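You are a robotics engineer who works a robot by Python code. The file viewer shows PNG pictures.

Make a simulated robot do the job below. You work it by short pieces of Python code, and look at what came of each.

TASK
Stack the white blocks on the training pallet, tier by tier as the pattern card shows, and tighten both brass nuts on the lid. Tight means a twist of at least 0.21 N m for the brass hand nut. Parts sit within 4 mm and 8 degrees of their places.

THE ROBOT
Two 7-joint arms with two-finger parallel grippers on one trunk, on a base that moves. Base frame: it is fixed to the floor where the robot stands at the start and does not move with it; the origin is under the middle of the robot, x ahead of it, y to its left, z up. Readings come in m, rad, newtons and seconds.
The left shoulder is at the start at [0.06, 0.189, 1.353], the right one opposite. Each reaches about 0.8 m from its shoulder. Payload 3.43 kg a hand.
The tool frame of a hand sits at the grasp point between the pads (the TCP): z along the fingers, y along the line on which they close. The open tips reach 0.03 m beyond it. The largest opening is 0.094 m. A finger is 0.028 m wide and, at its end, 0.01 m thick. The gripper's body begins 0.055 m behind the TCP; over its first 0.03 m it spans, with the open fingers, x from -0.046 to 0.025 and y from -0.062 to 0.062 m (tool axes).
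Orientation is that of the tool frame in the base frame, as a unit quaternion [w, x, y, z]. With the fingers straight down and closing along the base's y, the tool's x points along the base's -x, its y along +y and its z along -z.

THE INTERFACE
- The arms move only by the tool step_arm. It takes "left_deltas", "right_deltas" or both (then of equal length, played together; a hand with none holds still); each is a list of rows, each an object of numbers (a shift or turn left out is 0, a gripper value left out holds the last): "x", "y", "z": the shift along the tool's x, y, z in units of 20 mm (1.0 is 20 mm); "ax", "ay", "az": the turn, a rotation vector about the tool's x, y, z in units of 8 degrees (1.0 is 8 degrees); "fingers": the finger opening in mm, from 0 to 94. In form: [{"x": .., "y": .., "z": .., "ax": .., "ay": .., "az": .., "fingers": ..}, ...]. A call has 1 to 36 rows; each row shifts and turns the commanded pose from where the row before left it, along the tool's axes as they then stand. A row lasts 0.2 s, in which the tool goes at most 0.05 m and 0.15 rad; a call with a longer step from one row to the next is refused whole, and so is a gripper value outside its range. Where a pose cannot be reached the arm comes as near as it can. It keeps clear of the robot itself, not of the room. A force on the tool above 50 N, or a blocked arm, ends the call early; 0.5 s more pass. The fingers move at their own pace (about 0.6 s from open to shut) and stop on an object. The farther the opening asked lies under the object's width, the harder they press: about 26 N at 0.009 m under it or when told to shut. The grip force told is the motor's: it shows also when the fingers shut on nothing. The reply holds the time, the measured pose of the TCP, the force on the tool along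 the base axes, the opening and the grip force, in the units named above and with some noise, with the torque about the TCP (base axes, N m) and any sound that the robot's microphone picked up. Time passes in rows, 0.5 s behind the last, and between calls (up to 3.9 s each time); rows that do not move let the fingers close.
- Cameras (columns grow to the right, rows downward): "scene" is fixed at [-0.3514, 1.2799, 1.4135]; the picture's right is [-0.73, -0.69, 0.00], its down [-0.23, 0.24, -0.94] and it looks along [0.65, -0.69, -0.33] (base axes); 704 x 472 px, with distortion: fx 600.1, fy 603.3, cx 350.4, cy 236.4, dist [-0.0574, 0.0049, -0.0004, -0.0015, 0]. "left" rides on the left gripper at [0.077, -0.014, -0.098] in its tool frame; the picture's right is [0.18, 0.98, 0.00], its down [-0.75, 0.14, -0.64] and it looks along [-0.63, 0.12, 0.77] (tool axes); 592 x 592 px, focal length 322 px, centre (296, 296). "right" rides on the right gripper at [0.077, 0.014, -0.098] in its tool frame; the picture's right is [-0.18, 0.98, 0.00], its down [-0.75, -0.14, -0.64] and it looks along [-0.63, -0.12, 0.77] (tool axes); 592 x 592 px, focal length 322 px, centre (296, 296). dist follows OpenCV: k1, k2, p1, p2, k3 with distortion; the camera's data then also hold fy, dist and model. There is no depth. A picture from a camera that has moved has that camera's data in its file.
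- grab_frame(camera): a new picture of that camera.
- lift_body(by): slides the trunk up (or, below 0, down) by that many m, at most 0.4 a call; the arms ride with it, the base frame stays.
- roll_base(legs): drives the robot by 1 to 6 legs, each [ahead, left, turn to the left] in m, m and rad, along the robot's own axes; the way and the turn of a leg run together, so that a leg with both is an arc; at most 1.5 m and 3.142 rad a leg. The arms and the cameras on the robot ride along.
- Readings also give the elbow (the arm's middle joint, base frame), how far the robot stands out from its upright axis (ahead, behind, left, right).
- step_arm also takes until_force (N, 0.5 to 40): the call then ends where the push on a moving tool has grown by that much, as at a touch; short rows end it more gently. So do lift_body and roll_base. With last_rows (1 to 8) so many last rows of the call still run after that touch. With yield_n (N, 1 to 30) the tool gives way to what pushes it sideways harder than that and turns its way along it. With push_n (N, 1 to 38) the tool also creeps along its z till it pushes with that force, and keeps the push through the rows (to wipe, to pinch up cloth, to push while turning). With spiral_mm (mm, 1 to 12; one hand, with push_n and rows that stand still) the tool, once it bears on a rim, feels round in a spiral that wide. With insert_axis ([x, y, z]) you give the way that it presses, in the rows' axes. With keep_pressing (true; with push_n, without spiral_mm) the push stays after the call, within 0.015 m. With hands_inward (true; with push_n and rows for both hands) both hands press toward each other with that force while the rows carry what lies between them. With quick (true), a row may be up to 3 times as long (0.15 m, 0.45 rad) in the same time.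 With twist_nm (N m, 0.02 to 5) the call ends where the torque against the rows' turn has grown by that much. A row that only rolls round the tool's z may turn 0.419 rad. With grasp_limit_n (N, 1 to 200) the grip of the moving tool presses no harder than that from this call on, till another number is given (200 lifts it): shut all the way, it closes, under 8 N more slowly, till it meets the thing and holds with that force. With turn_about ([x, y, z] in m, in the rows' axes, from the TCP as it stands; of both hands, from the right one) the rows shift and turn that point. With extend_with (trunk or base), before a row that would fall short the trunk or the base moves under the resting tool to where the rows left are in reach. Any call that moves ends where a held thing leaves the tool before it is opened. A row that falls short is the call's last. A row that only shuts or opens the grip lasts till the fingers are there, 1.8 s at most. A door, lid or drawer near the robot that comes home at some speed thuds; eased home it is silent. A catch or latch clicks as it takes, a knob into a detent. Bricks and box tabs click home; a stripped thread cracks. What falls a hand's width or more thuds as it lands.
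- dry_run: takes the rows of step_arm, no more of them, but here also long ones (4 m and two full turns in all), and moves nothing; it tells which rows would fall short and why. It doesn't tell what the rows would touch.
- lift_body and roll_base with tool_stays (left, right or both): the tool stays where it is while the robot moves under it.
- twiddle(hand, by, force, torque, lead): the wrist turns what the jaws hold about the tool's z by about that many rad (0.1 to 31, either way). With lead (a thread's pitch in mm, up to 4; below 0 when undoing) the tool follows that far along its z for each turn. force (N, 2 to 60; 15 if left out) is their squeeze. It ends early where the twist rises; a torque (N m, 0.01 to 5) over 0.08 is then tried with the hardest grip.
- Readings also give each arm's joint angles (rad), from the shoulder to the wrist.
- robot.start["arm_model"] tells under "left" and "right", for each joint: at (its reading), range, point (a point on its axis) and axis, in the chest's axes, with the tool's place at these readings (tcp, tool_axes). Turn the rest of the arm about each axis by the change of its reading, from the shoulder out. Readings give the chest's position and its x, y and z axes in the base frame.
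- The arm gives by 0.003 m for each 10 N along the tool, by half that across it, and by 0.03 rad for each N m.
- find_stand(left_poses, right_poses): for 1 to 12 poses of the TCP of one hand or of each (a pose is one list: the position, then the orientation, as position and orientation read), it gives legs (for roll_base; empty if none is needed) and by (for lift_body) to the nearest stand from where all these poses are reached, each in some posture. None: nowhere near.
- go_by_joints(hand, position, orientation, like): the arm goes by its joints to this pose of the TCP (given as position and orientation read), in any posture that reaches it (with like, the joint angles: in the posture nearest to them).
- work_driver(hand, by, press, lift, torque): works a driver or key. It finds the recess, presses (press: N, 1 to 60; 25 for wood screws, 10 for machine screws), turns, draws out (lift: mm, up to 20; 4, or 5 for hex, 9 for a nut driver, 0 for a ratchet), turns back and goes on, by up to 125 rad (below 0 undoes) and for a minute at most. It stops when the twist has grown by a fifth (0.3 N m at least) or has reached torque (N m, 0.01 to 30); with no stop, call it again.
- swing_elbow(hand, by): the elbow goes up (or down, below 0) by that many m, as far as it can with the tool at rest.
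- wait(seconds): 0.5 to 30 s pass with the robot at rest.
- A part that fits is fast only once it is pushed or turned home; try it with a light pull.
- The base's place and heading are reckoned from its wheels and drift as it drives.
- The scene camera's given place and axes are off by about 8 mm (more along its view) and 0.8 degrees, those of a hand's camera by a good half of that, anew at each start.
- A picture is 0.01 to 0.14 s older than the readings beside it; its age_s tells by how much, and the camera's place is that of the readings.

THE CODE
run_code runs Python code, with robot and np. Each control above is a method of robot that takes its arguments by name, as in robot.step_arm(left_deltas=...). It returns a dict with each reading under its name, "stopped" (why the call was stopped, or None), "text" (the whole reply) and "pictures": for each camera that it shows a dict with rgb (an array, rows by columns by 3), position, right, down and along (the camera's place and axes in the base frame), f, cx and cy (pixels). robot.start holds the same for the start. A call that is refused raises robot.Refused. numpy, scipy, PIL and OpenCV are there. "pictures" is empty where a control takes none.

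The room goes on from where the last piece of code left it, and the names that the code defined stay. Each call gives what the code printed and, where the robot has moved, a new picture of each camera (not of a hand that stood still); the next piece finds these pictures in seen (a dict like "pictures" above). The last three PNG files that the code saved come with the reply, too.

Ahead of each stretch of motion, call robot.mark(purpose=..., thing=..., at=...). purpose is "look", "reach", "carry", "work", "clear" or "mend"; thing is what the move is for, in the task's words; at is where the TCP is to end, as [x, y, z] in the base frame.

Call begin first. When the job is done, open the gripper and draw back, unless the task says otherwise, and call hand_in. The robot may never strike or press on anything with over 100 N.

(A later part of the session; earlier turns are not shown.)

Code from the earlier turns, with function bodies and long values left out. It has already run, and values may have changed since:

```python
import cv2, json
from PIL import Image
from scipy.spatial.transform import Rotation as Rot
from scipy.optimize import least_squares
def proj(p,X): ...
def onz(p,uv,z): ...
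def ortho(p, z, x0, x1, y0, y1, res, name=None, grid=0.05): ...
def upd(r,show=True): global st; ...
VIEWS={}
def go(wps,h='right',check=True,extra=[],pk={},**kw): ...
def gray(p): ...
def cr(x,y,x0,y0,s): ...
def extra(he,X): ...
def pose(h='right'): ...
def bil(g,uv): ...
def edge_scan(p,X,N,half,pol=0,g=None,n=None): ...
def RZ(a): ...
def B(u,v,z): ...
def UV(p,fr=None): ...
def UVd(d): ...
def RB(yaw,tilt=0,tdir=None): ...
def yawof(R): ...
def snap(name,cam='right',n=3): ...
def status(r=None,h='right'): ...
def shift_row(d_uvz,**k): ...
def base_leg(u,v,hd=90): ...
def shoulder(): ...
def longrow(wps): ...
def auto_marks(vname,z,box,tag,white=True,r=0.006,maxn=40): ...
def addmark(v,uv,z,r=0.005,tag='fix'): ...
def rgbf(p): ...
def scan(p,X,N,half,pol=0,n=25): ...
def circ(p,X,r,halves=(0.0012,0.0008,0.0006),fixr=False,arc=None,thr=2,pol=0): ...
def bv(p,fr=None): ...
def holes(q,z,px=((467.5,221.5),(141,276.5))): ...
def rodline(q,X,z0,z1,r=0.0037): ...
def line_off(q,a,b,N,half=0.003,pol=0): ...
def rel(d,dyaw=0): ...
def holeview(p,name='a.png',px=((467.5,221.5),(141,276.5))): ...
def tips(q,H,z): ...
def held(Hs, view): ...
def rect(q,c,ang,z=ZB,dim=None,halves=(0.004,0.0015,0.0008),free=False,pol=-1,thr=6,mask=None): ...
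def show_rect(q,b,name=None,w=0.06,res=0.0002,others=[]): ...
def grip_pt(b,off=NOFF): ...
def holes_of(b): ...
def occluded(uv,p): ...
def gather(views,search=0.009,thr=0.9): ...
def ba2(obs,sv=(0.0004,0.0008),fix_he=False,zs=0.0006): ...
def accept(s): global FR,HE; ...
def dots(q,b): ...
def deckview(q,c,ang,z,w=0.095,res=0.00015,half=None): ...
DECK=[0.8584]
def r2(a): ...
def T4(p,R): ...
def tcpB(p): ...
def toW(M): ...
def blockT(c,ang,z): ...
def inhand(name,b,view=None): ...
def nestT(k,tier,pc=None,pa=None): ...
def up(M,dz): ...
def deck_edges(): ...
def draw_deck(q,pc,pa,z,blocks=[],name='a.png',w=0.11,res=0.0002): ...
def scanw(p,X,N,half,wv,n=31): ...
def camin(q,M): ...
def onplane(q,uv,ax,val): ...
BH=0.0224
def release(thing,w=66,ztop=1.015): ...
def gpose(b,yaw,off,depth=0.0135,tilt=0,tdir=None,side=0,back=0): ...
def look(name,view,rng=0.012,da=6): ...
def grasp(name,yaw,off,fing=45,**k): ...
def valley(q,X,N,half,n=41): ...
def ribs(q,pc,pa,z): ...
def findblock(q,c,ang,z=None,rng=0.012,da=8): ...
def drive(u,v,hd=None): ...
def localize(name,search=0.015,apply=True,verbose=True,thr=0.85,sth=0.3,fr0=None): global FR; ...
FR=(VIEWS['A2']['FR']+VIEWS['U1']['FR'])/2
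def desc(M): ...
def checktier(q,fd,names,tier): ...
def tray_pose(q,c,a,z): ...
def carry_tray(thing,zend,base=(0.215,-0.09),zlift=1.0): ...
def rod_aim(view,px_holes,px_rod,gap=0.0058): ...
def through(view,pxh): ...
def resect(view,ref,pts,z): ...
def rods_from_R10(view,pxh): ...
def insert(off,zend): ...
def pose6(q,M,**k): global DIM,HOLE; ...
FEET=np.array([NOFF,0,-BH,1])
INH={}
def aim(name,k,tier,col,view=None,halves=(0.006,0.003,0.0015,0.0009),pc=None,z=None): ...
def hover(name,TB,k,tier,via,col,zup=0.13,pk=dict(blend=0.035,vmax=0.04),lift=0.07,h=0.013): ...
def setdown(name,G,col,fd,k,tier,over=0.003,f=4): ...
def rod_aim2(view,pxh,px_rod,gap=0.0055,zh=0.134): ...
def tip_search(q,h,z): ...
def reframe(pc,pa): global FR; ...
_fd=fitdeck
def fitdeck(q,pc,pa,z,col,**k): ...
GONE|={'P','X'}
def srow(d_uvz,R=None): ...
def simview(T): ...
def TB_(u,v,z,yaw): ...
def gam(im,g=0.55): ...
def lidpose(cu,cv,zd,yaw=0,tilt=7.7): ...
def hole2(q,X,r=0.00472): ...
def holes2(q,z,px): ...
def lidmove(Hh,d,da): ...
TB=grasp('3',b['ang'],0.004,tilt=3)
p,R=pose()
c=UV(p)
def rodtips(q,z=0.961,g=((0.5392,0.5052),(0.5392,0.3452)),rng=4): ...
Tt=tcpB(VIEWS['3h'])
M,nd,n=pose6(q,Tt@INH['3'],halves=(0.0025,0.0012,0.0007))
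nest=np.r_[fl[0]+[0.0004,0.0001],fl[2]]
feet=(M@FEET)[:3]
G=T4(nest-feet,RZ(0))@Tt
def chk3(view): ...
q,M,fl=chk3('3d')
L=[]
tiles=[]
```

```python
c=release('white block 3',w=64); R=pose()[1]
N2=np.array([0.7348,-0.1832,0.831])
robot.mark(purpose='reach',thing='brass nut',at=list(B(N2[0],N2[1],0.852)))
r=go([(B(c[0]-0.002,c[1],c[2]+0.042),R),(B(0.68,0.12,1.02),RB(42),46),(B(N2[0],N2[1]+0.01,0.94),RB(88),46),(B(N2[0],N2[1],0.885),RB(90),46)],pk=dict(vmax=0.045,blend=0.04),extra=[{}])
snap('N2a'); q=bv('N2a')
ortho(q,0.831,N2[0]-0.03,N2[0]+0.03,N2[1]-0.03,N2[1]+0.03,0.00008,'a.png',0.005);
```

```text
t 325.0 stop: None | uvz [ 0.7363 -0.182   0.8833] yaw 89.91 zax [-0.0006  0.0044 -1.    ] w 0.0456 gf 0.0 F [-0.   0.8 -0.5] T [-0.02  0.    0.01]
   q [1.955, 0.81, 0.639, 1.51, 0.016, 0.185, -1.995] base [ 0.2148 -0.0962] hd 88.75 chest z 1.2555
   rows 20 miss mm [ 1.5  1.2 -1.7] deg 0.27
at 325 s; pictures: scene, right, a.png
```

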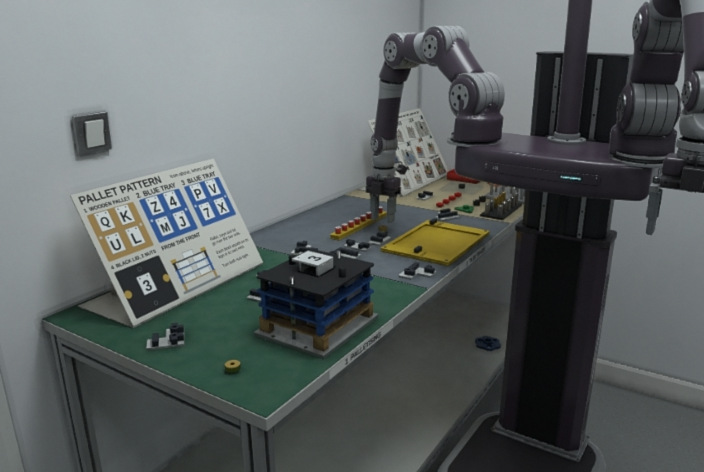

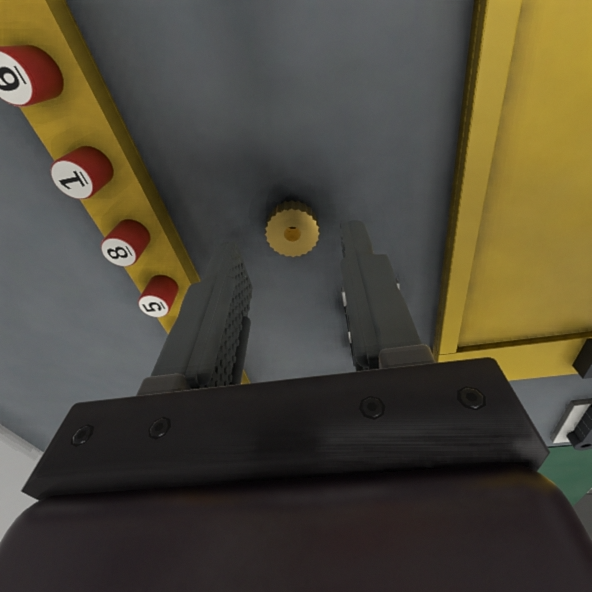

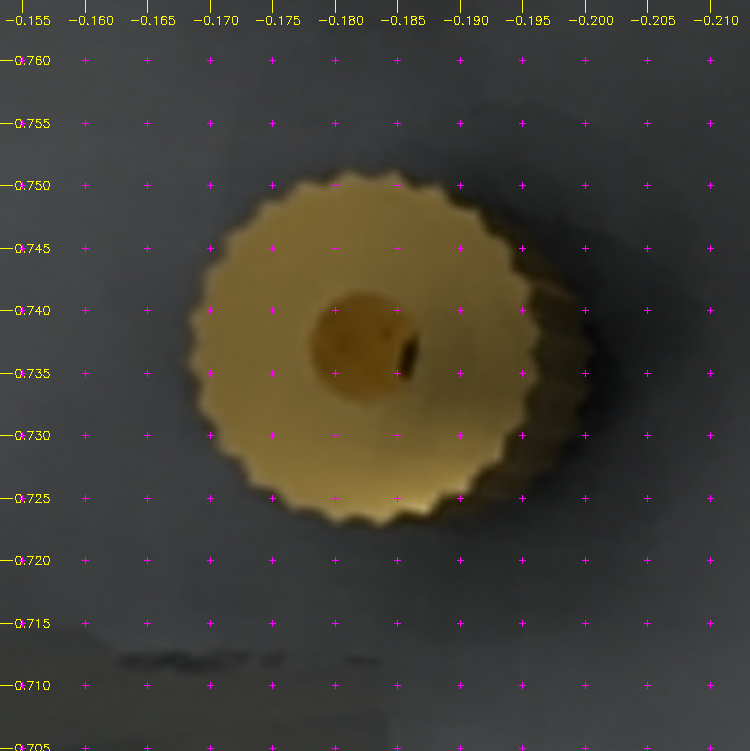

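```python
def nutfit(q,X,r=0.0137,arcs=None):
    X=np.array(X,float); a=np.linspace(0,2*np.pi,240,endpoint=False)
    if arcs is not None:
        d=X[:2]-q['position'][:2]; a0=np.arctan2(d[1],d[0]); rel_=np.degrees((a-a0+np.pi)%(2*np.pi)-np.pi)
        a=a[np.any([(rel_>=lo)&(rel_<=hi) for lo,hi in arcs],axis=0)]
    N=np.c_[np.cos(a),np.sin(a),0*a]
    for h in (0.002,0.0012,0.001):
        o,s=scan(q,X+r*N,N,h,0,n=33); k=s>2
        best=None
        for nt in ([24] if 'NT' not in globals() else NT):
            A=np.c_[N[k,:2],np.ones(k.sum()),np.cos(nt*a[k]),np.sin(nt*a[k])]
            f=least_squares(lambda x:A@x-o[k]*1000,np.zeros(5),loss='cauchy',f_scale=0.15)
            if best is None or f.cost<best[0].cost: best=(f,nt)
        f,nt=best; X[:2]+=f.x[:2]/1000; r+=f.x[2]/1000
    return X,r,dict(nt=nt,amp=round(np.hypot(*f.x[3:]),2),ph=round(np.degrees(np.arctan2(f.x[4],f.x[3]))/nt,1),med=round(float(np.median(abs(f.fun))),3),n=int(k.sum()))
NT=range(16,33)
X,rn,inf=nutfit(q,[0.737,-0.1823,0.830]); print(X,rn,inf); NT=[inf['nt']]
print(circ(q,X,0.0043,halves=(0.0008,0.0005)))
for nm,g in [('A4',(0.5705,0.646)),('A2',(0.5705,0.646)),('Mh',(0.5705,0.646)),('T3',(0.5704,0.6462)),('R3',(0.7348,-0.183))]:
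    qq=bv(nm); best=None
    for du in (-0.003,0,0.003):
        for dv in (-0.003,0,0.003):
            o=nutfit(qq,[g[0]+du,g[1]+dv,0.830])
            if best is None or o[2]['med']<best[2]['med']: best=o
    print(nm,best,qq['position'][2])
```

```text
[ 0.7372 -0.1818  0.83  ] 0.013832018372438182 {'nt': 24, 'amp': np.float64(0.28), 'ph': np.float64(5.4), 'med': 0.038, 'n': 240}
(array([ 0.7372, -0.1818,  0.83  ]), np.float64(0.004358255341789936), 0.050392474701173674, 60)
A4 (array([0.5726, 0.6454, 0.83  ]), np.float64(0.013902233755113123), {'nt': 24, 'amp': np.float64(0.21), 'ph': np.float64(2.6), 'med': 0.05, 'n': 240}) 1.1224595028377191
A2 (array([0.5709, 0.6454, 0.83  ]), np.float64(0.013793025378878413), {'nt': 24, 'amp': np.float64(0.19), 'ph': np.float64(2.9), 'med': 0.055, 'n': 240}) 1.114770898934733
Mh (array([0.5734, 0.6459, 0.83  ]), np.float64(0.013881456601406824), {'nt': 24, 'amp': np.float64(0.27), 'ph': np.float64(2.8), 'med': 0.073, 'n': 240}) 1.0370504755456804
T3 (array([0.5688, 0.6482, 0.83  ]), np.float64(0.013920925251318897), {'nt': 24, 'amp': np.float64(0.16), 'ph': np.float64(3.3), 'med': 0.092, 'n': 240}) 1.1318489600876627
R3 (array([ 0.7353, -0.1836,  0.83  ]), np.float64(0.013824837224332828), {'nt': 24, 'amp': np.float64(0.17), 'ph': np.float64(5.6), 'med': 0.07, 'n': 240}) 1.1686496597673113
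at 325 s; pictures: none, as the robot has not moved
```

```python
RN=0.01384
def nutpos(q,X,arcs=None):
    X=np.array(X,float)
    for it in range(2):
        X,r,inf=nutfit(q,X,RN,arcs); X=q['position']+(X-q['position'])*RN/r
    return X,inf
def intool(view,X): return (np.linalg.inv(tcpB(VIEWS[view]))@np.r_[X,1])[:3]*1000
X,inf=nutpos(q,X); print(X,inf)
r=go([(B(X[0],X[1],X[2]+0.034),RB(90)),(B(X[0],X[1],X[2]+0.0225),RB(90),40)],pk=dict(vmax=0.012,blend=0.005,acc=0.5),extra=[{},{}])
snap('N2b'); q=bv('N2b'); X2,inf=nutpos(q,X); print(X2,inf,intool('N2b',X2))
ortho(q,X2[2],X2[0]-0.03,X2[0]+0.03,X2[1]-0.03,X2[1]+0.03,0.00008,'a.png',0.005);
```

```text
[ 0.7372 -0.1818  0.8299] {'nt': 24, 'amp': np.float64(0.28), 'ph': np.float64(5.4), 'med': 0.038, 'n': 240}
t 327.0 stop: None | uvz [ 0.7339 -0.1817  0.854 ] yaw 89.89 zax [-0.002 -0.001 -1.   ] w 0.0419 gf 0.1 F [ 0.4 -0.1 -0.1] T [ 0.01 -0.   -0.01]
   q [1.955, 0.908, 0.644, 1.438, -0.012, 0.154, -1.965] base [ 0.2148 -0.0962] hd 88.75 chest z 1.2555
    ['right_mean force: [0.17, -0.06, -0.18]']
   rows 6 miss mm [-3.2  0.1  1.6] deg 0.17
[ 0.7349 -0.1812  0.8311] {'nt': 24, 'amp': np.float64(0.3), 'ph': np.float64(5.3), 'med': 0.05, 'n': 236} [-0.4498 -0.9615 22.9161]
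at 327 s; pictures: scene, right, a.png
```

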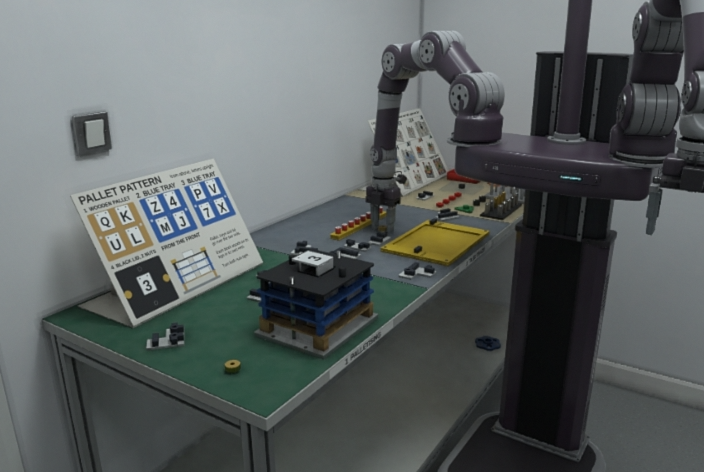

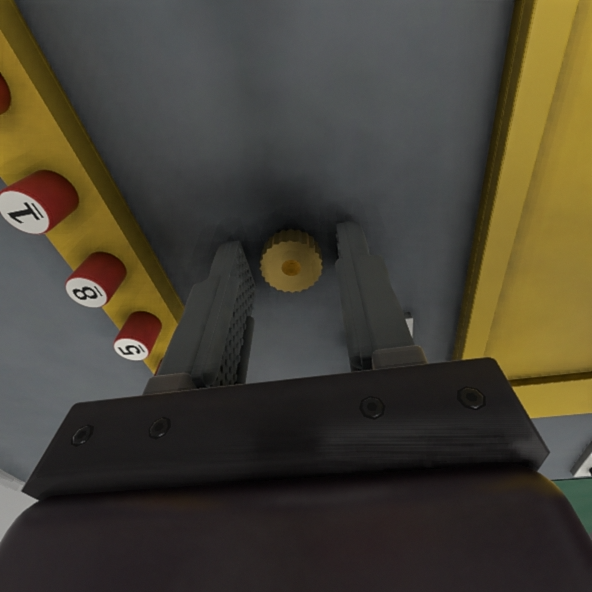

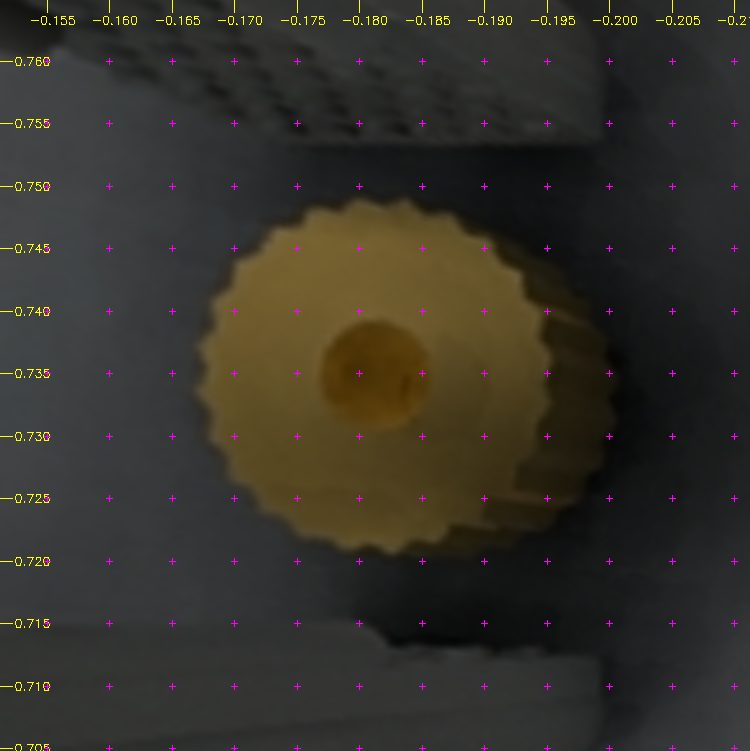

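```python
e=intool('N2b',X2)
r=upd(robot.step_arm(right_deltas=[{'x':float(e[0]/20),'y':float(e[1]/20),'z':float((e[2]-22.0)/20),'fingers':35},{'fingers':16},{}],grasp_limit_n=15),False); status(r)
snap('N2g'); q=bv('N2g'); X3,inf=nutpos(q,X2,arcs=[(-60,60),(-180,-120),(120,180)]); print(X3,inf,intool('N2g',X3))
print(circ(q,X3,0.00436,halves=(0.0008,0.0005)))
ortho(q,X3[2],X3[0]-0.03,X3[0]+0.03,X3[1]-0.03,X3[1]+0.03,0.00008,'a.png',0.005);
```

```text
t 328.8 stop: None | uvz [ 0.7371 -0.1817  0.8529] yaw 90.05 zax [-0.0009 -0.0063 -1.    ] w 0.027 gf 15.2 F [-0.3  0.1  0.1] T [ 0.03 -0.01  0.02]
   q [1.948, 0.913, 0.642, 1.431, -0.045, 0.154, -1.925] base [ 0.2148 -0.0962] hd 88.75 chest z 1.2555
    ['right_mean force: [-0.38, -0.25, 0.12]']
[ 0.7377 -0.1815  0.8308] {'nt': 24, 'amp': np.float64(0.32), 'ph': np.float64(6.2), 'med': 0.071, 'n': 152} [-0.3572 -0.6838 22.1108]
(array([ 0.7376, -0.1814,  0.8308]), np.float64(0.004388557132297274), 0.08507344954046546, 57)
at 329 s; pictures: scene, right, a.png
```

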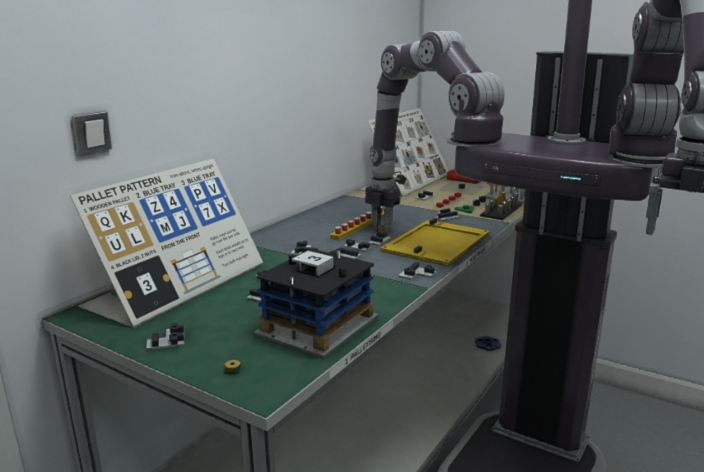

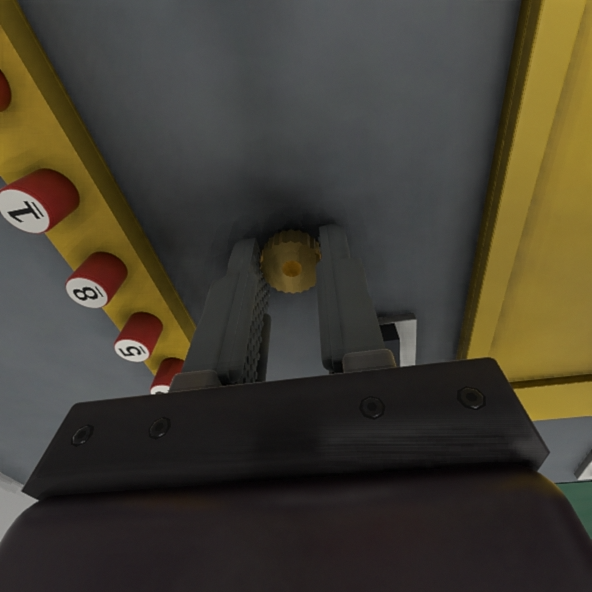

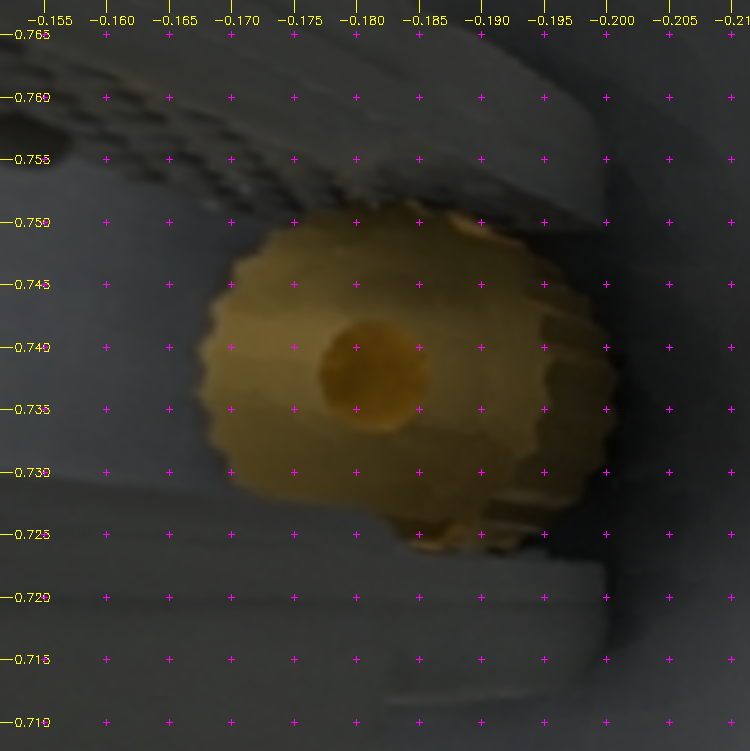

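```python
GONE.add('nut2'); NH=intool('N2g',X3)/1000
RODS=[np.array([0.5393,0.5047,0.9612]),np.array([0.5393,0.3447,0.9612])]
p,R=pose(); c=UV(p); T=RODS[1]
robot.mark(purpose='carry',thing='brass nut',at=list(B(T[0],T[1],T[2]+0.032)))
r=go([(B(c[0],c[1],c[2]+0.08),R),(B(0.66,0.10,1.03),RB(135)),(B(T[0]+0.004,T[1]-0.012,1.04),RB(172)),(B(T[0],T[1],T[2]+0.056),RB(175))],pk=dict(vmax=0.04,blend=0.04),extra=[{},{}])
snap('N2h'); q=bv('N2h'); Tt=tcpB(VIEWS['N2h'])
X4,inf=nutpos(q,(Tt@np.r_[NH,1])[:3],arcs=[(-60,60),(-180,-120),(120,180)]); print(X4,inf,intool('N2h',X4))
print(rodtips(q,0.9612,g=(T[:2],T[:2]))[1] if False else '')
fl=_fd(q,np.array([0.5393,0.4245]),0.0,DECK[3],'black'); print(fl)
Image.fromarray(gam(ortho(q,0.9612,T[0]-0.03,T[0]+0.02,T[1]-0.03,T[1]+0.03,0.00007,None,0.005),0.7)).save('a.png')
```

```text
t 333.7 stop: None | uvz [0.5367 0.3432 1.0191] yaw 175.26 zax [ 0.0019  0.0043 -1.    ] w 0.027 gf 14.8 F [-0.1  0.9 -0.7] T [-0.03  0.02  0.  ]
   q [0.316, 0.557, 0.476, 1.583, -0.002, 0.52, -1.824] base [ 0.2148 -0.0962] hd 88.75 chest z 1.2564
    ['right_mean force: [-0.18, -0.1, -0.59]']
   rows 21 miss mm [-2.6 -1.5  1.9] deg 0.37
[0.5368 0.3439 0.9976] {'nt': 24, 'amp': np.float64(0.33), 'ph': np.float64(1.3), 'med': 0.062, 'n': 149} [ 0.0431 -0.5818 21.4641]

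(array([0.5378, 0.4237]), np.float64(0.10905174863326064), np.float64(0.9475794171638025), {'back': 31, 'front': 24, 'left': 25, 'right': 7})
at 334 s; pictures: scene, right, a.png
```

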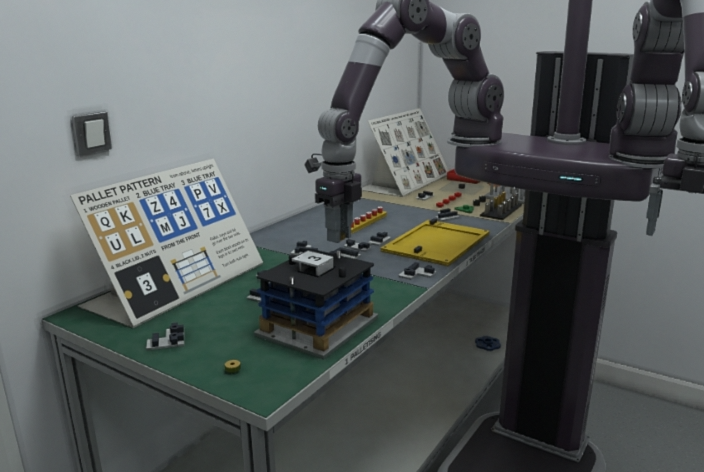

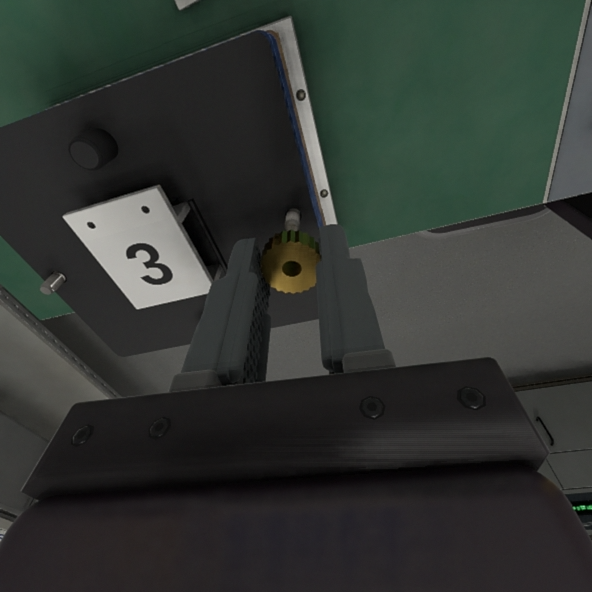

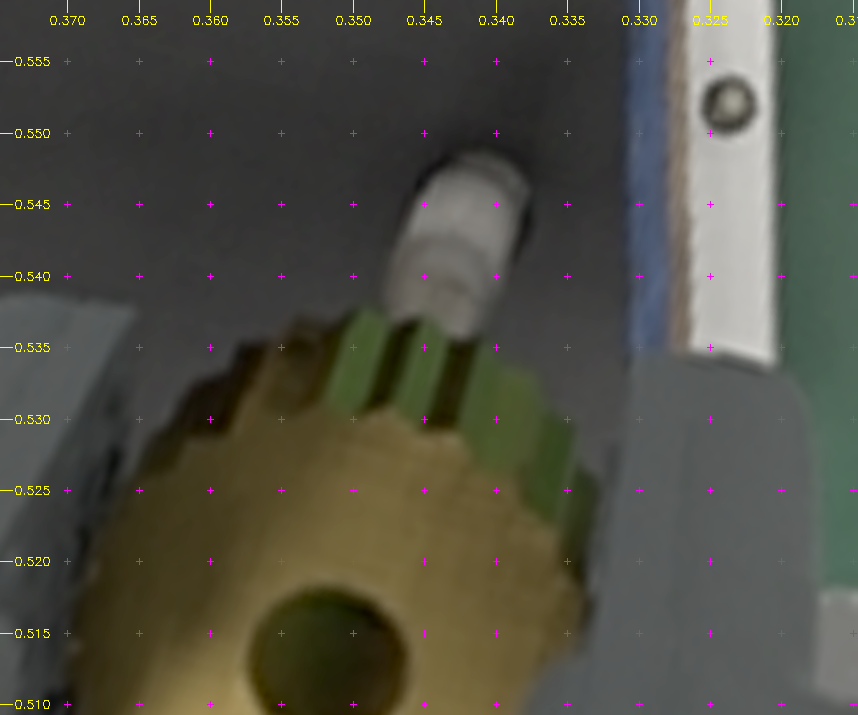

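```python
N3=nestT('C',3,fl[0],fl[1]); N3[2,3]=fl[2]+BH
M3,nd,n=pose6(q,N3,halves=(0.003,0.0015,0.0008)); print('block 3 off',desc(np.linalg.inv(N3)@M3),nd,n)
rod=np.array([0.5380,0.3442,0.9621]); ROD_B=(np.linalg.inv(M3)@np.r_[rod,1])[:3]; ROD_L=np.r_[(rod[:2]-fl[0])@r2(fl[1]),rod[2]-fl[2]]; print(ROD_B,ROD_L)
d=rod-(X4-[0,0,0.010])+[0,0,0.0025]; print(d)
p,R=pose(); Rv=RB(yawof(R))
r=go([(rel(d*[1,1,0.5])[0],R),(rel(d)[0],R)],pk=dict(vmax=0.009,blend=0.004,acc=0.5),extra=[{},{}])
def nutaim(view,fl0):
    snap(view); q=bv(view); Tt=tcpB(VIEWS[view])
    X,inf=nutpos(q,(Tt@np.r_[NH,1])[:3],arcs=[(-60,60),(-180,-120),(120,180)])
    fl=_fd(q,fl0[0],fl0[1],fl0[2],'black')
    N3=nestT('C',3,fl[0],fl[1]); N3[2,3]=fl[2]+BH; M3,nd,n=pose6(q,N3,halves=(0.003,0.0015,0.0008))
    r1=np.r_[fl[0]+r2(fl[1])@ROD_L[:2],fl[2]+ROD_L[2]]; r2_=(M3@np.r_[ROD_B,1])[:3]; nb=X+Tt[:3,2]*0.010
    print('nut in tool',intool(view,X).round(2),inf['med'],'lid',fl,'\n rod-nut by lid',((r1-nb)*1000).round(2),'by block',((r2_-nb)*1000).round(2),n)
    return q,fl,r1-nb,r2_-nb
q,fl2,e1,e2=nutaim('N2i',fl)
```

```text
block 3 off (array([-0.1,  0.6, -0.3]), array([ 0.13, -0.06, -0.02])) 2 119
[-0.0085 -0.0802 -0.0074] [ 0.     -0.0795  0.0145]
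[ 0.0012  0.0003 -0.023 ]
t 335.1 stop: None | uvz [0.5383 0.3427 0.9956] yaw 175.20 zax [ 0.0026  0.002  -1.    ] w 0.027 gf 15.6 F [0.3 0.1 0.8] T [ 0.01 -0.02 -0.03]
   q [0.319, 0.607, 0.497, 1.559, -0.003, 0.473, -1.826] base [ 0.2148 -0.0962] hd 88.75 chest z 1.2564
    ['right_mean force: [-0.15, -0.28, -0.65]']
   rows 6 miss mm [ 0.5 -0.8 -0.5] deg 0.15
nut in tool [ 0.08 -0.58 21.42] 0.059 lid (array([0.5384, 0.4234]), np.float64(-0.04828431385496839), np.float64(0.9472044052305919), {'back': 26, 'front': 21, 'left': 7, 'right': 16}) 
 rod-nut by lid [-0.2   0.5  -2.44] by block [-0.34  1.52 -2.37] 119
at 335 s; pictures: scene, right
```

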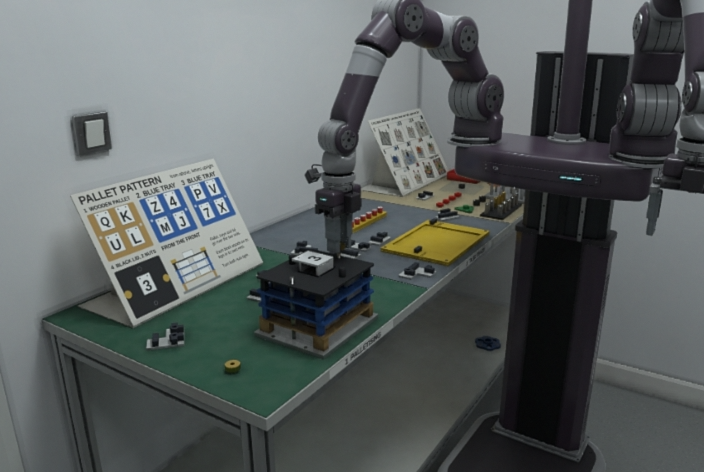

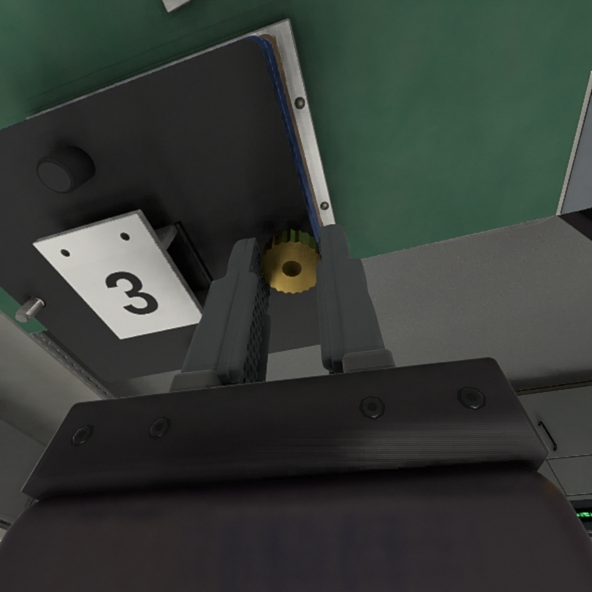

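```python
pts=[(301,95),(324,193),(291,17),(91,225),(145,210),(150,263),(163,186),(64,217),(136,308),(85,153),(181,6),(550,200)]
zs=[0.83,0.83,0.829,0.9697,0.9697,0.9697,0.9697,0.9697,0.9697,0.9645,0.823,0.821]
qr=resect('N2i','N2h',pts,zs)
X,inf=nutpos(qr,[0.538,0.3435,0.974],arcs=[(-60,60),(-180,-120),(120,180)]); print((rod-(X-[0,0,0.01]))*1000)
qh=bv('N2h')
print('hole near arc',circ(qh,[0.538,0.3438,0.9476],0.00472,halves=(0.0008,0.0005),fixr=True,arc=(-90,60),pol=1,thr=1))
# rod silhouette: centre line across the view direction
d=rod[:2]-qh['position'][:2]; d/=np.linalg.norm(d); nrm=np.array([-d[1],d[0],0])
for s in (1,-1):
    Xs=np.array([np.r_[rod[:2],z]+s*0.004*nrm for z in np.linspace(0.952,0.9605,8)]); o,w=scan(qh,Xs,np.tile(s*nrm,(8,1)),0.0015,-1); print(s,nrm.round(2),(o*1000).round(2),w.round(0))
Image.fromarray(gam(ortho(q,fl2[2],0.50,0.60,0.31,0.40,0.0001,None,0.005),0.6)).save('a.png')
```

```text
resect n 12 med px 0.12 dpos [-0.2 -0.6  0.1] drot [0.1  0.04 0.03] sd [0.16 0.18 0.08]
[-0.2526  1.3264 -2.3071]
hole near arc (array([0.5388, 0.3436, 0.9476]), 0.00472, 0.10822279151523576, 13)
1 [-0.32 -0.95  0.  ] [-0.23 -0.23 -0.05  0.01 -0.05 -0.69 -0.79 -0.94] [24. 19. 16. 13. 10. 10. 10. 12.]
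-1 [-0.32 -0.95  0.  ] [-0.22 -0.09  0.06  0.06  0.05 -0.03 -0.18 -0.28] [31. 23. 19. 16. 14. 12. 10. 10.]
at 335 s; pictures: a.png
```

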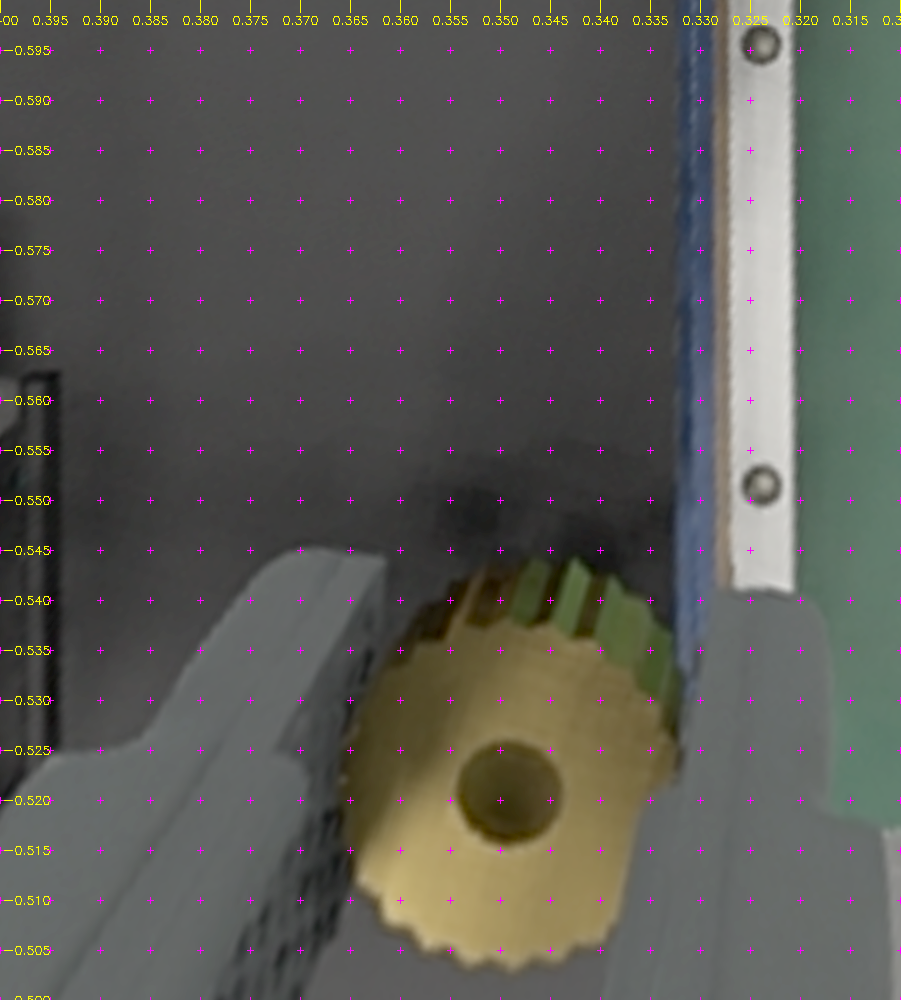

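```python
rows=[srow((-0.00025,0.0014,-0.0003))]+[srow((0,0,-0.001))]*7+[{},{}]
r=upd(robot.step_arm(right_deltas=rows,until_force=3),False); status(r)
def nutres(view,ref='N2h'):
    snap(view); qr=resect(view,ref,pts,zs); Tt=tcpB(VIEWS[view])
    X,inf=nutpos(bv(view),(Tt@np.r_[NH,1])[:3],arcs=[(-60,60),(-180,-120),(120,180)]); it=intool(view,X)
    X,inf=nutpos(qr,X,arcs=[(-60,60),(-180,-120),(120,180)]); print('nut in tool',it.round(2),'rod - nut bottom mm',((rod-(X-[0,0,0.01]))*1000).round(2),inf); return X
X5=nutres('N2j')
```

```text
t 336.6 stop: stopped in row 5 (right hand): the force on the tool changed by as much as was asked; the commanded pose now lies on the row's line, as far along as the tool got | uvz [0.5373 0.3456 0.9925] yaw 175.15 zax [ 0.0018  0.0031 -1.    ] w 0.027 gf 14.8 F [-2.   0.  -0.9] T [0.03 0.06 0.  ]
   q [0.316, 0.621, 0.496, 1.548, 0.0, 0.475, -1.827] base [ 0.2148 -0.0962] hd 88.75 chest z 1.2564
    ["stopped in row 5 (right hand): the force on the tool changed by as much as was asked; the commanded pose now lies on the row's line, as far along as the tool got"]
resect n 12 med px 0.15 dpos [-0.4 -1.1  0.4] drot [-0.03  0.02  0.01] sd [0.18 0.17 0.11]
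nut in tool [ 0.16 -0.55 21.29] rod - nut bottom mm [ 0.91 -0.73  0.53] {'nt': 24, 'amp': np.float64(0.32), 'ph': np.float64(1.2), 'med': 0.064, 'n': 153}
at 337 s; pictures: scene
```

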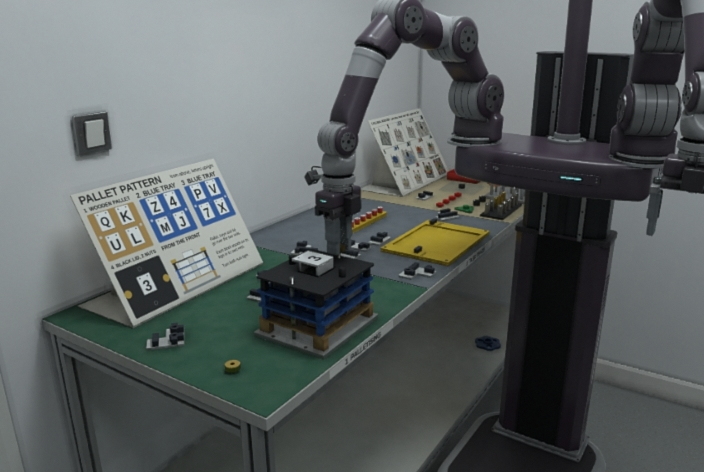

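```python
robot.mark(purpose='work',thing='brass nut',at=list(B(rod[0],rod[1],0.9785)))
rows=[srow((0.00045,-0.00035,0))]*2+[{}]*4
r=upd(robot.step_arm(right_deltas=rows,push_n=4),False); status(r); print(r['text'][:600])
X5=nutres('N2k')
```

```text
t 338.0 stop: None | uvz [0.5368 0.3458 0.989 ] yaw 175.16 zax [ 0.0013  0.0041 -1.    ] w 0.027 gf 15.2 F [-3.4  1.3  1. ] T [0.03 0.15 0.01]
   q [0.318, 0.628, 0.499, 1.545, 0.005, 0.464, -1.833] base [ 0.2148 -0.0962] hd 88.75 chest z 1.2543
    ['right_mean force: [-3.63, 0.2, 0.31]']
time_s: 338.0
left_position: [-0.1377, 0.2307, 1.109]
left_orientation: [0.001, 0.768, -0.64, 0.001]
left_wrist_force: [-0.8, 0.2, 0.7]
left_mean force: [0.18, -0.2, -0.17]
left_ft_torque: [-0.03, 0.04, 0.01]
left_gripper_width: 0.0937
left_gripper_force: 0.0
left_joint angles: [0.415, 0.138, 0.419, 2.042, 0.0, 0.545, -0.415]
left_elbow: [-0.0447, 0.0884, 1.5292]
right_position: [0.4595, 0.4499, 0.9883]
right_orientation: [-0.002, 0.998, 0.06, 0.0]
right_wrist_force: [-3.6, 0.6, 1.0]
right_mean force: [-3.63, 0.2, 0.31]
right_ft_torque: [0.0, 0.15, 0.01]
right_gripper_width: 0.027
right_grippe
resect n 11 med px 0.13 dpos [ 0.3 -1.7  0.6] drot [0.09 0.07 0.07] sd [0.17 0.17 0.1 ]
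nut in tool [ 0.24 -0.54 21.19] rod - nut bottom mm [ 0.7  -0.63  3.45] {'nt': 24, 'amp': np.float64(0.32), 'ph': np.float64(1.3), 'med': 0.063, 'n': 154}
at 338 s; pictures: scene, right
```

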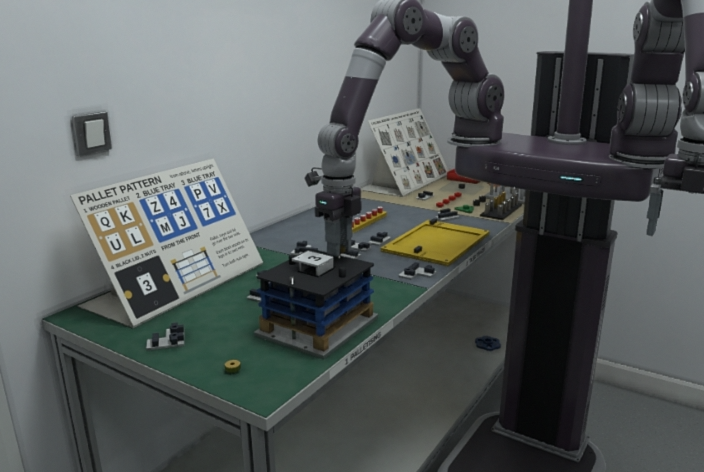

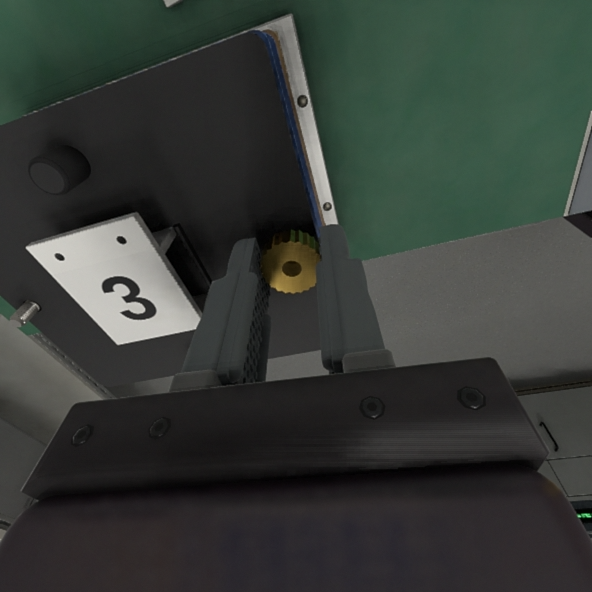

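```python
rows=[srow((-0.00035,0.0001,0))]*2+[{}]*5
r=upd(robot.step_arm(right_deltas=rows,push_n=4),False); status(r); print([l for l in r['text'].split('\n') if 'sound' in l.lower() or 'heard' in l.lower() or 'click' in l.lower()])
X5=nutres('N2l')
```

```text
t 339.8 stop: None | uvz [0.5375 0.3453 0.985 ] yaw 175.18 zax [ 0.0011  0.0055 -1.    ] w 0.0269 gf 15.5 F [-3.4  0.5  3.3] T [ 0.04  0.07 -0.03]
   q [0.318, 0.637, 0.501, 1.539, 0.003, 0.457, -1.831] base [ 0.2148 -0.0962] hd 88.75 chest z 1.2544
    ['right_mean force: [-4.0, 0.4, 0.85]']
[]
resect n 11 med px 0.14 dpos [-0.7 -1.1  0.6] drot [0.05 0.   0.07] sd [0.18 0.18 0.1 ]
nut in tool [-0.16 -0.49 21.41] rod - nut bottom mm [ 1.25 -0.59  7.91] {'nt': 24, 'amp': np.float64(0.31), 'ph': np.float64(2.4), 'med': 0.05, 'n': 154}
at 340 s; pictures: scene, right
```

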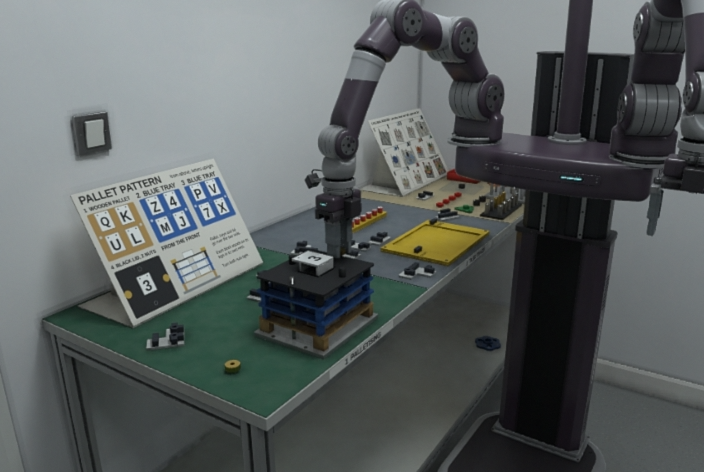

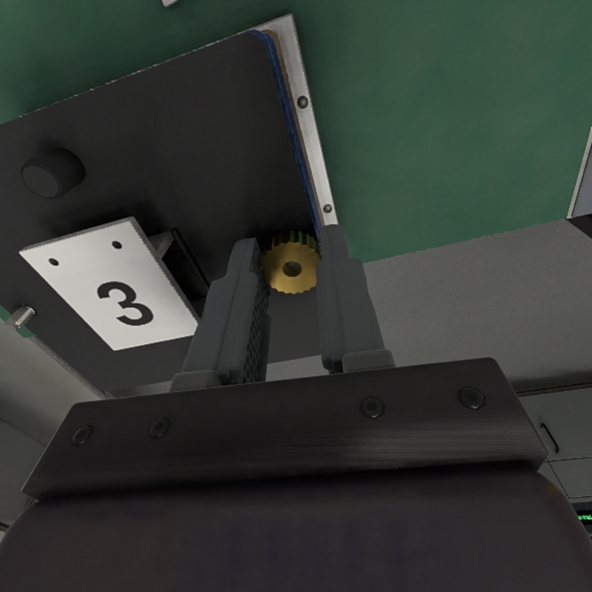

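```python
ims=[]
for nm in ['N2h','N2k','N2l']:
    im=VIEWS[nm]['rgb'][215:305,246:336]; ims.append(np.array(Image.fromarray(gam(im,0.65)).resize((450,450),Image.BICUBIC)))
Image.fromarray(np.hstack(ims)).save('a.png')
print(r['text'][r['text'].find('right_position'):])
```

```text
right_position: [0.459, 0.4485, 0.9853]
right_orientation: [-0.003, 0.998, 0.06, 0.0]
right_wrist_force: [-3.4, -0.2, 3.3]
right_mean force: [-4.0, 0.4, 0.85]
right_ft_torque: [0.02, 0.08, -0.03]
right_gripper_width: 0.0269
right_gripper_force: 15.5
right_joint angles: [0.318, 0.637, 0.501, 1.539, 0.003, 0.457, -1.831]
right_elbow: [0.4432, 0.2973, 1.4182]
right joints allow a turn about the tool's z of: [4.712, -1.047]
trunk travel left (down, up): [-0.827, 0.163]
robot x, y, heading: [0.2321, -0.0484, 1.753]
stands out: [0.497, 0.25, 0.375, 0.418]
chest position: [0.2288, -0.0455, 1.2544]
chest axes: [[-0.1803, 0.9836, -0.0014], [-0.9836, -0.1803, -0.0007], [-0.001, 0.0012, 1.0]]
at 340 s; pictures: a.png
```

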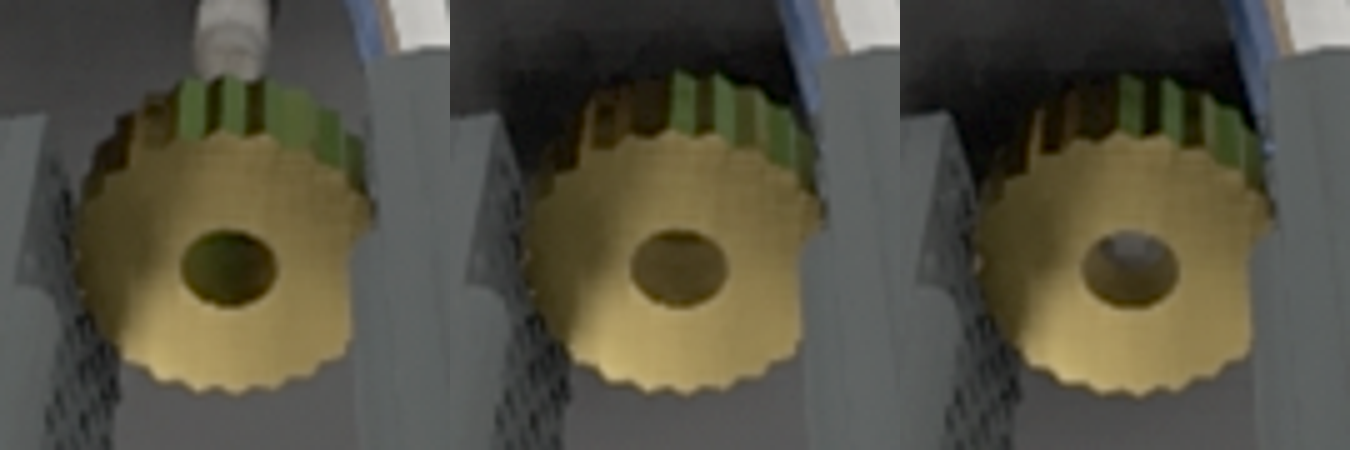

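```python
rows=[srow((-0.0004,0.00012,0))]*2+[{'az':1.0},{'az':2.0}]+[{'az':2.5}]*4+[{'az':1.5},{},{},{}]
r=upd(robot.step_arm(right_deltas=rows,push_n=4,twist_nm=0.15),False); status(r); print(r['text'][r['text'].find('right_position'):])
snap('N2m'); q=bv('N2m'); Tt=tcpB(VIEWS['N2m'])
X,inf=nutpos(q,(Tt@np.r_[NH,1])[:3],arcs=[(-60,60),(-180,-120),(120,180)]); print(X,inf,intool('N2m',X))
Image.fromarray(gam(q['rgb'][195:325,226:356],0.65)).resize((650,650),Image.BICUBIC).save('a.png')
```

```text
t 342.4 stop: None | uvz [0.5402 0.3461 0.9845] yaw 58.96 zax [ 0.     -0.0003 -1.    ] w 0.027 gf 14.6 F [ 0.9 -0.5  4. ] T [ 0.03 -0.05  0.01]
   q [0.318, 0.639, 0.506, 1.527, -0.002, 0.466, 0.204] base [ 0.2148 -0.0962] hd 88.75 chest z 1.2553
    ['right_mean force: [2.05, 0.87, 3.7]']
right_position: [0.461, 0.4501, 0.9851]
right_orientation: [0.0, -0.578, 0.816, -0.001]
right_wrist_force: [1.0, -0.3, 4.0]
right_mean force: [2.05, 0.87, 3.7]
right_ft_torque: [0.04, -0.04, 0.01]
right_gripper_width: 0.027
right_gripper_force: 14.6
right_joint angles: [0.318, 0.639, 0.506, 1.527, -0.002, 0.466, 0.204]
right_elbow: [0.438, 0.2947, 1.4176]
right joints allow a turn about the tool's z of: [2.793, -3.142]
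trunk travel left (down, up): [-0.827, 0.163]
robot x, y, heading: [0.2321, -0.0484, 1.753]
stands out: [0.499, 0.25, 0.374, 0.37]
chest position: [0.2315, -0.0465, 1.2553]
chest axes: [[-0.1803, 0.9836, -0.0013], [-0.9836, -0.1803, 0.0002], [0.0, 0.0013, 1.0]]
[0.5409 0.3464 0.9634] {'nt': 24, 'amp': np.float64(0.31), 'ph': np.float64(-6.4), 'med': 0.054, 'n': 156} [-0.5585 -0.4153 21.1176]
at 342 s; pictures: scene, right, a.png
```

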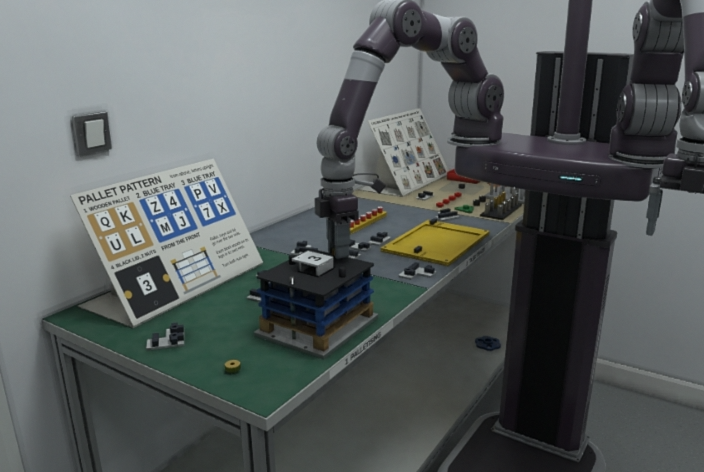

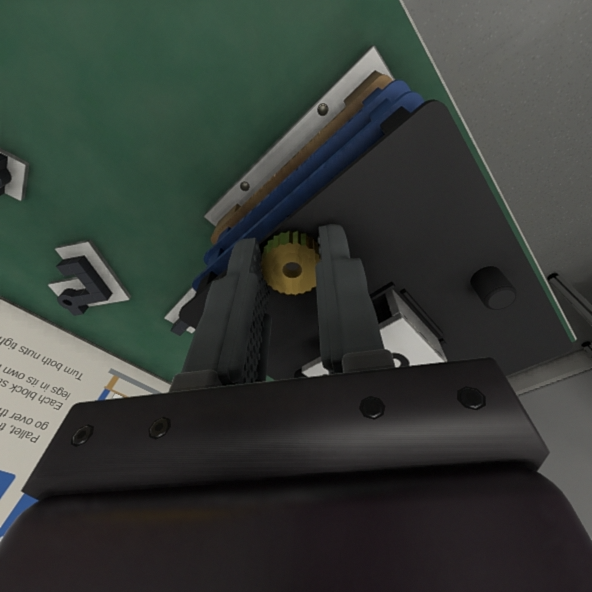

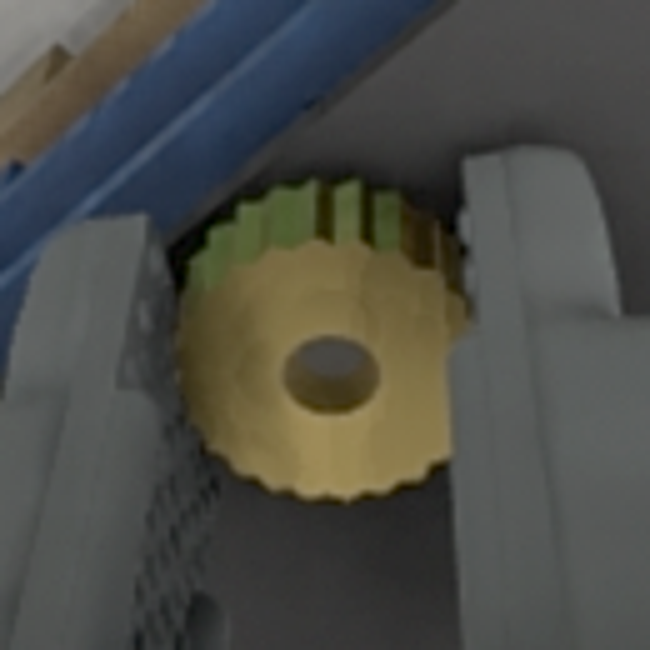

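```python
r=robot.twiddle(hand='right',by=12.6,force=15,torque=0.3,lead=1.25); r=upd(r,False); status(r); print(r['text'][:200]); print(r['text'][r['text'].find('right_position'):])
def nutview(view,g):
    snap(view); q=bv(view); X,inf=nutpos(q,g,arcs=[(-75,75),(-180,-105),(105,180)]); print(X,inf,intool(view,X).round(2))
    Image.fromarray(gam(q['rgb'][195:325,226:356],0.65)).resize((650,650),Image.BICUBIC).save('a.png'); return q,X
Tt=T4(UV(pose()[0]),RZ(-FR[2])*pose()[1]); q,X=nutview('N2n',(Tt@np.r_[NH,1])[:3])
```

```text
t 387.7 stop: None | uvz [0.5398 0.3452 0.9838] yaw 56.86 zax [-0.0006  0.0074 -1.    ] w 0.0425 gf 0.1 F [ 0.4  0.2 -0.3] T [ 0.   -0.03 -0.02]
   q [0.323, 0.611, 0.572, 1.487, 0.012, 0.463, 0.22] base [ 0.2148 -0.0962] hd 88.75 chest z 1.2553
    ['right_mean force: [-0.53, -0.3, -0.09]', 'fingers rolled: 12.601', 'strokes: 6']
time_s: 387.7
left_position: [-0.1364, 0.2309, 1.109]
left_orientation: [0.001, 0.768, -0.64, 0.001]
left_wrist_force: [-0.6, 0.6, -0.5]
left_mean force: [-0.2, -0.01, 0.09]
left_ft_torque: [0.0, 0.0,
right_position: [0.4616, 0.4491, 0.982]
right_orientation: [0.0, -0.564, 0.826, 0.005]
right_wrist_force: [0.3, 0.3, -0.3]
right_mean force: [-0.53, -0.3, -0.09]
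right_ft_torque: [0.01, -0.03, -0.02]
right_gripper_width: 0.0425
right_gripper_force: 0.1
right_joint angles: [0.323, 0.611, 0.572, 1.487, 0.012, 0.463, 0.22]
right_elbow: [0.4435, 0.2922, 1.4151]
trunk travel left (down, up): [-0.827, 0.163]
robot x, y, heading: [0.2321, -0.0484, 1.753]
stands out: [0.497, 0.25, 0.374, 0.371]
chest position: [0.2313, -0.0463, 1.2553]
chest axes: [[-0.1803, 0.9836, -0.0015], [-0.9836, -0.1803, 0.0001], [-0.0002, 0.0015, 1.0]]
fingers rolled: 12.601
strokes: 6
[0.5399 0.3459 0.9635] {'nt': 24, 'amp': np.float64(0.32), 'ph': np.float64(4.6), 'med': 0.045, 'n': 200} [-0.49  0.24 20.37]
at 388 s; pictures: scene, right, a.png
```

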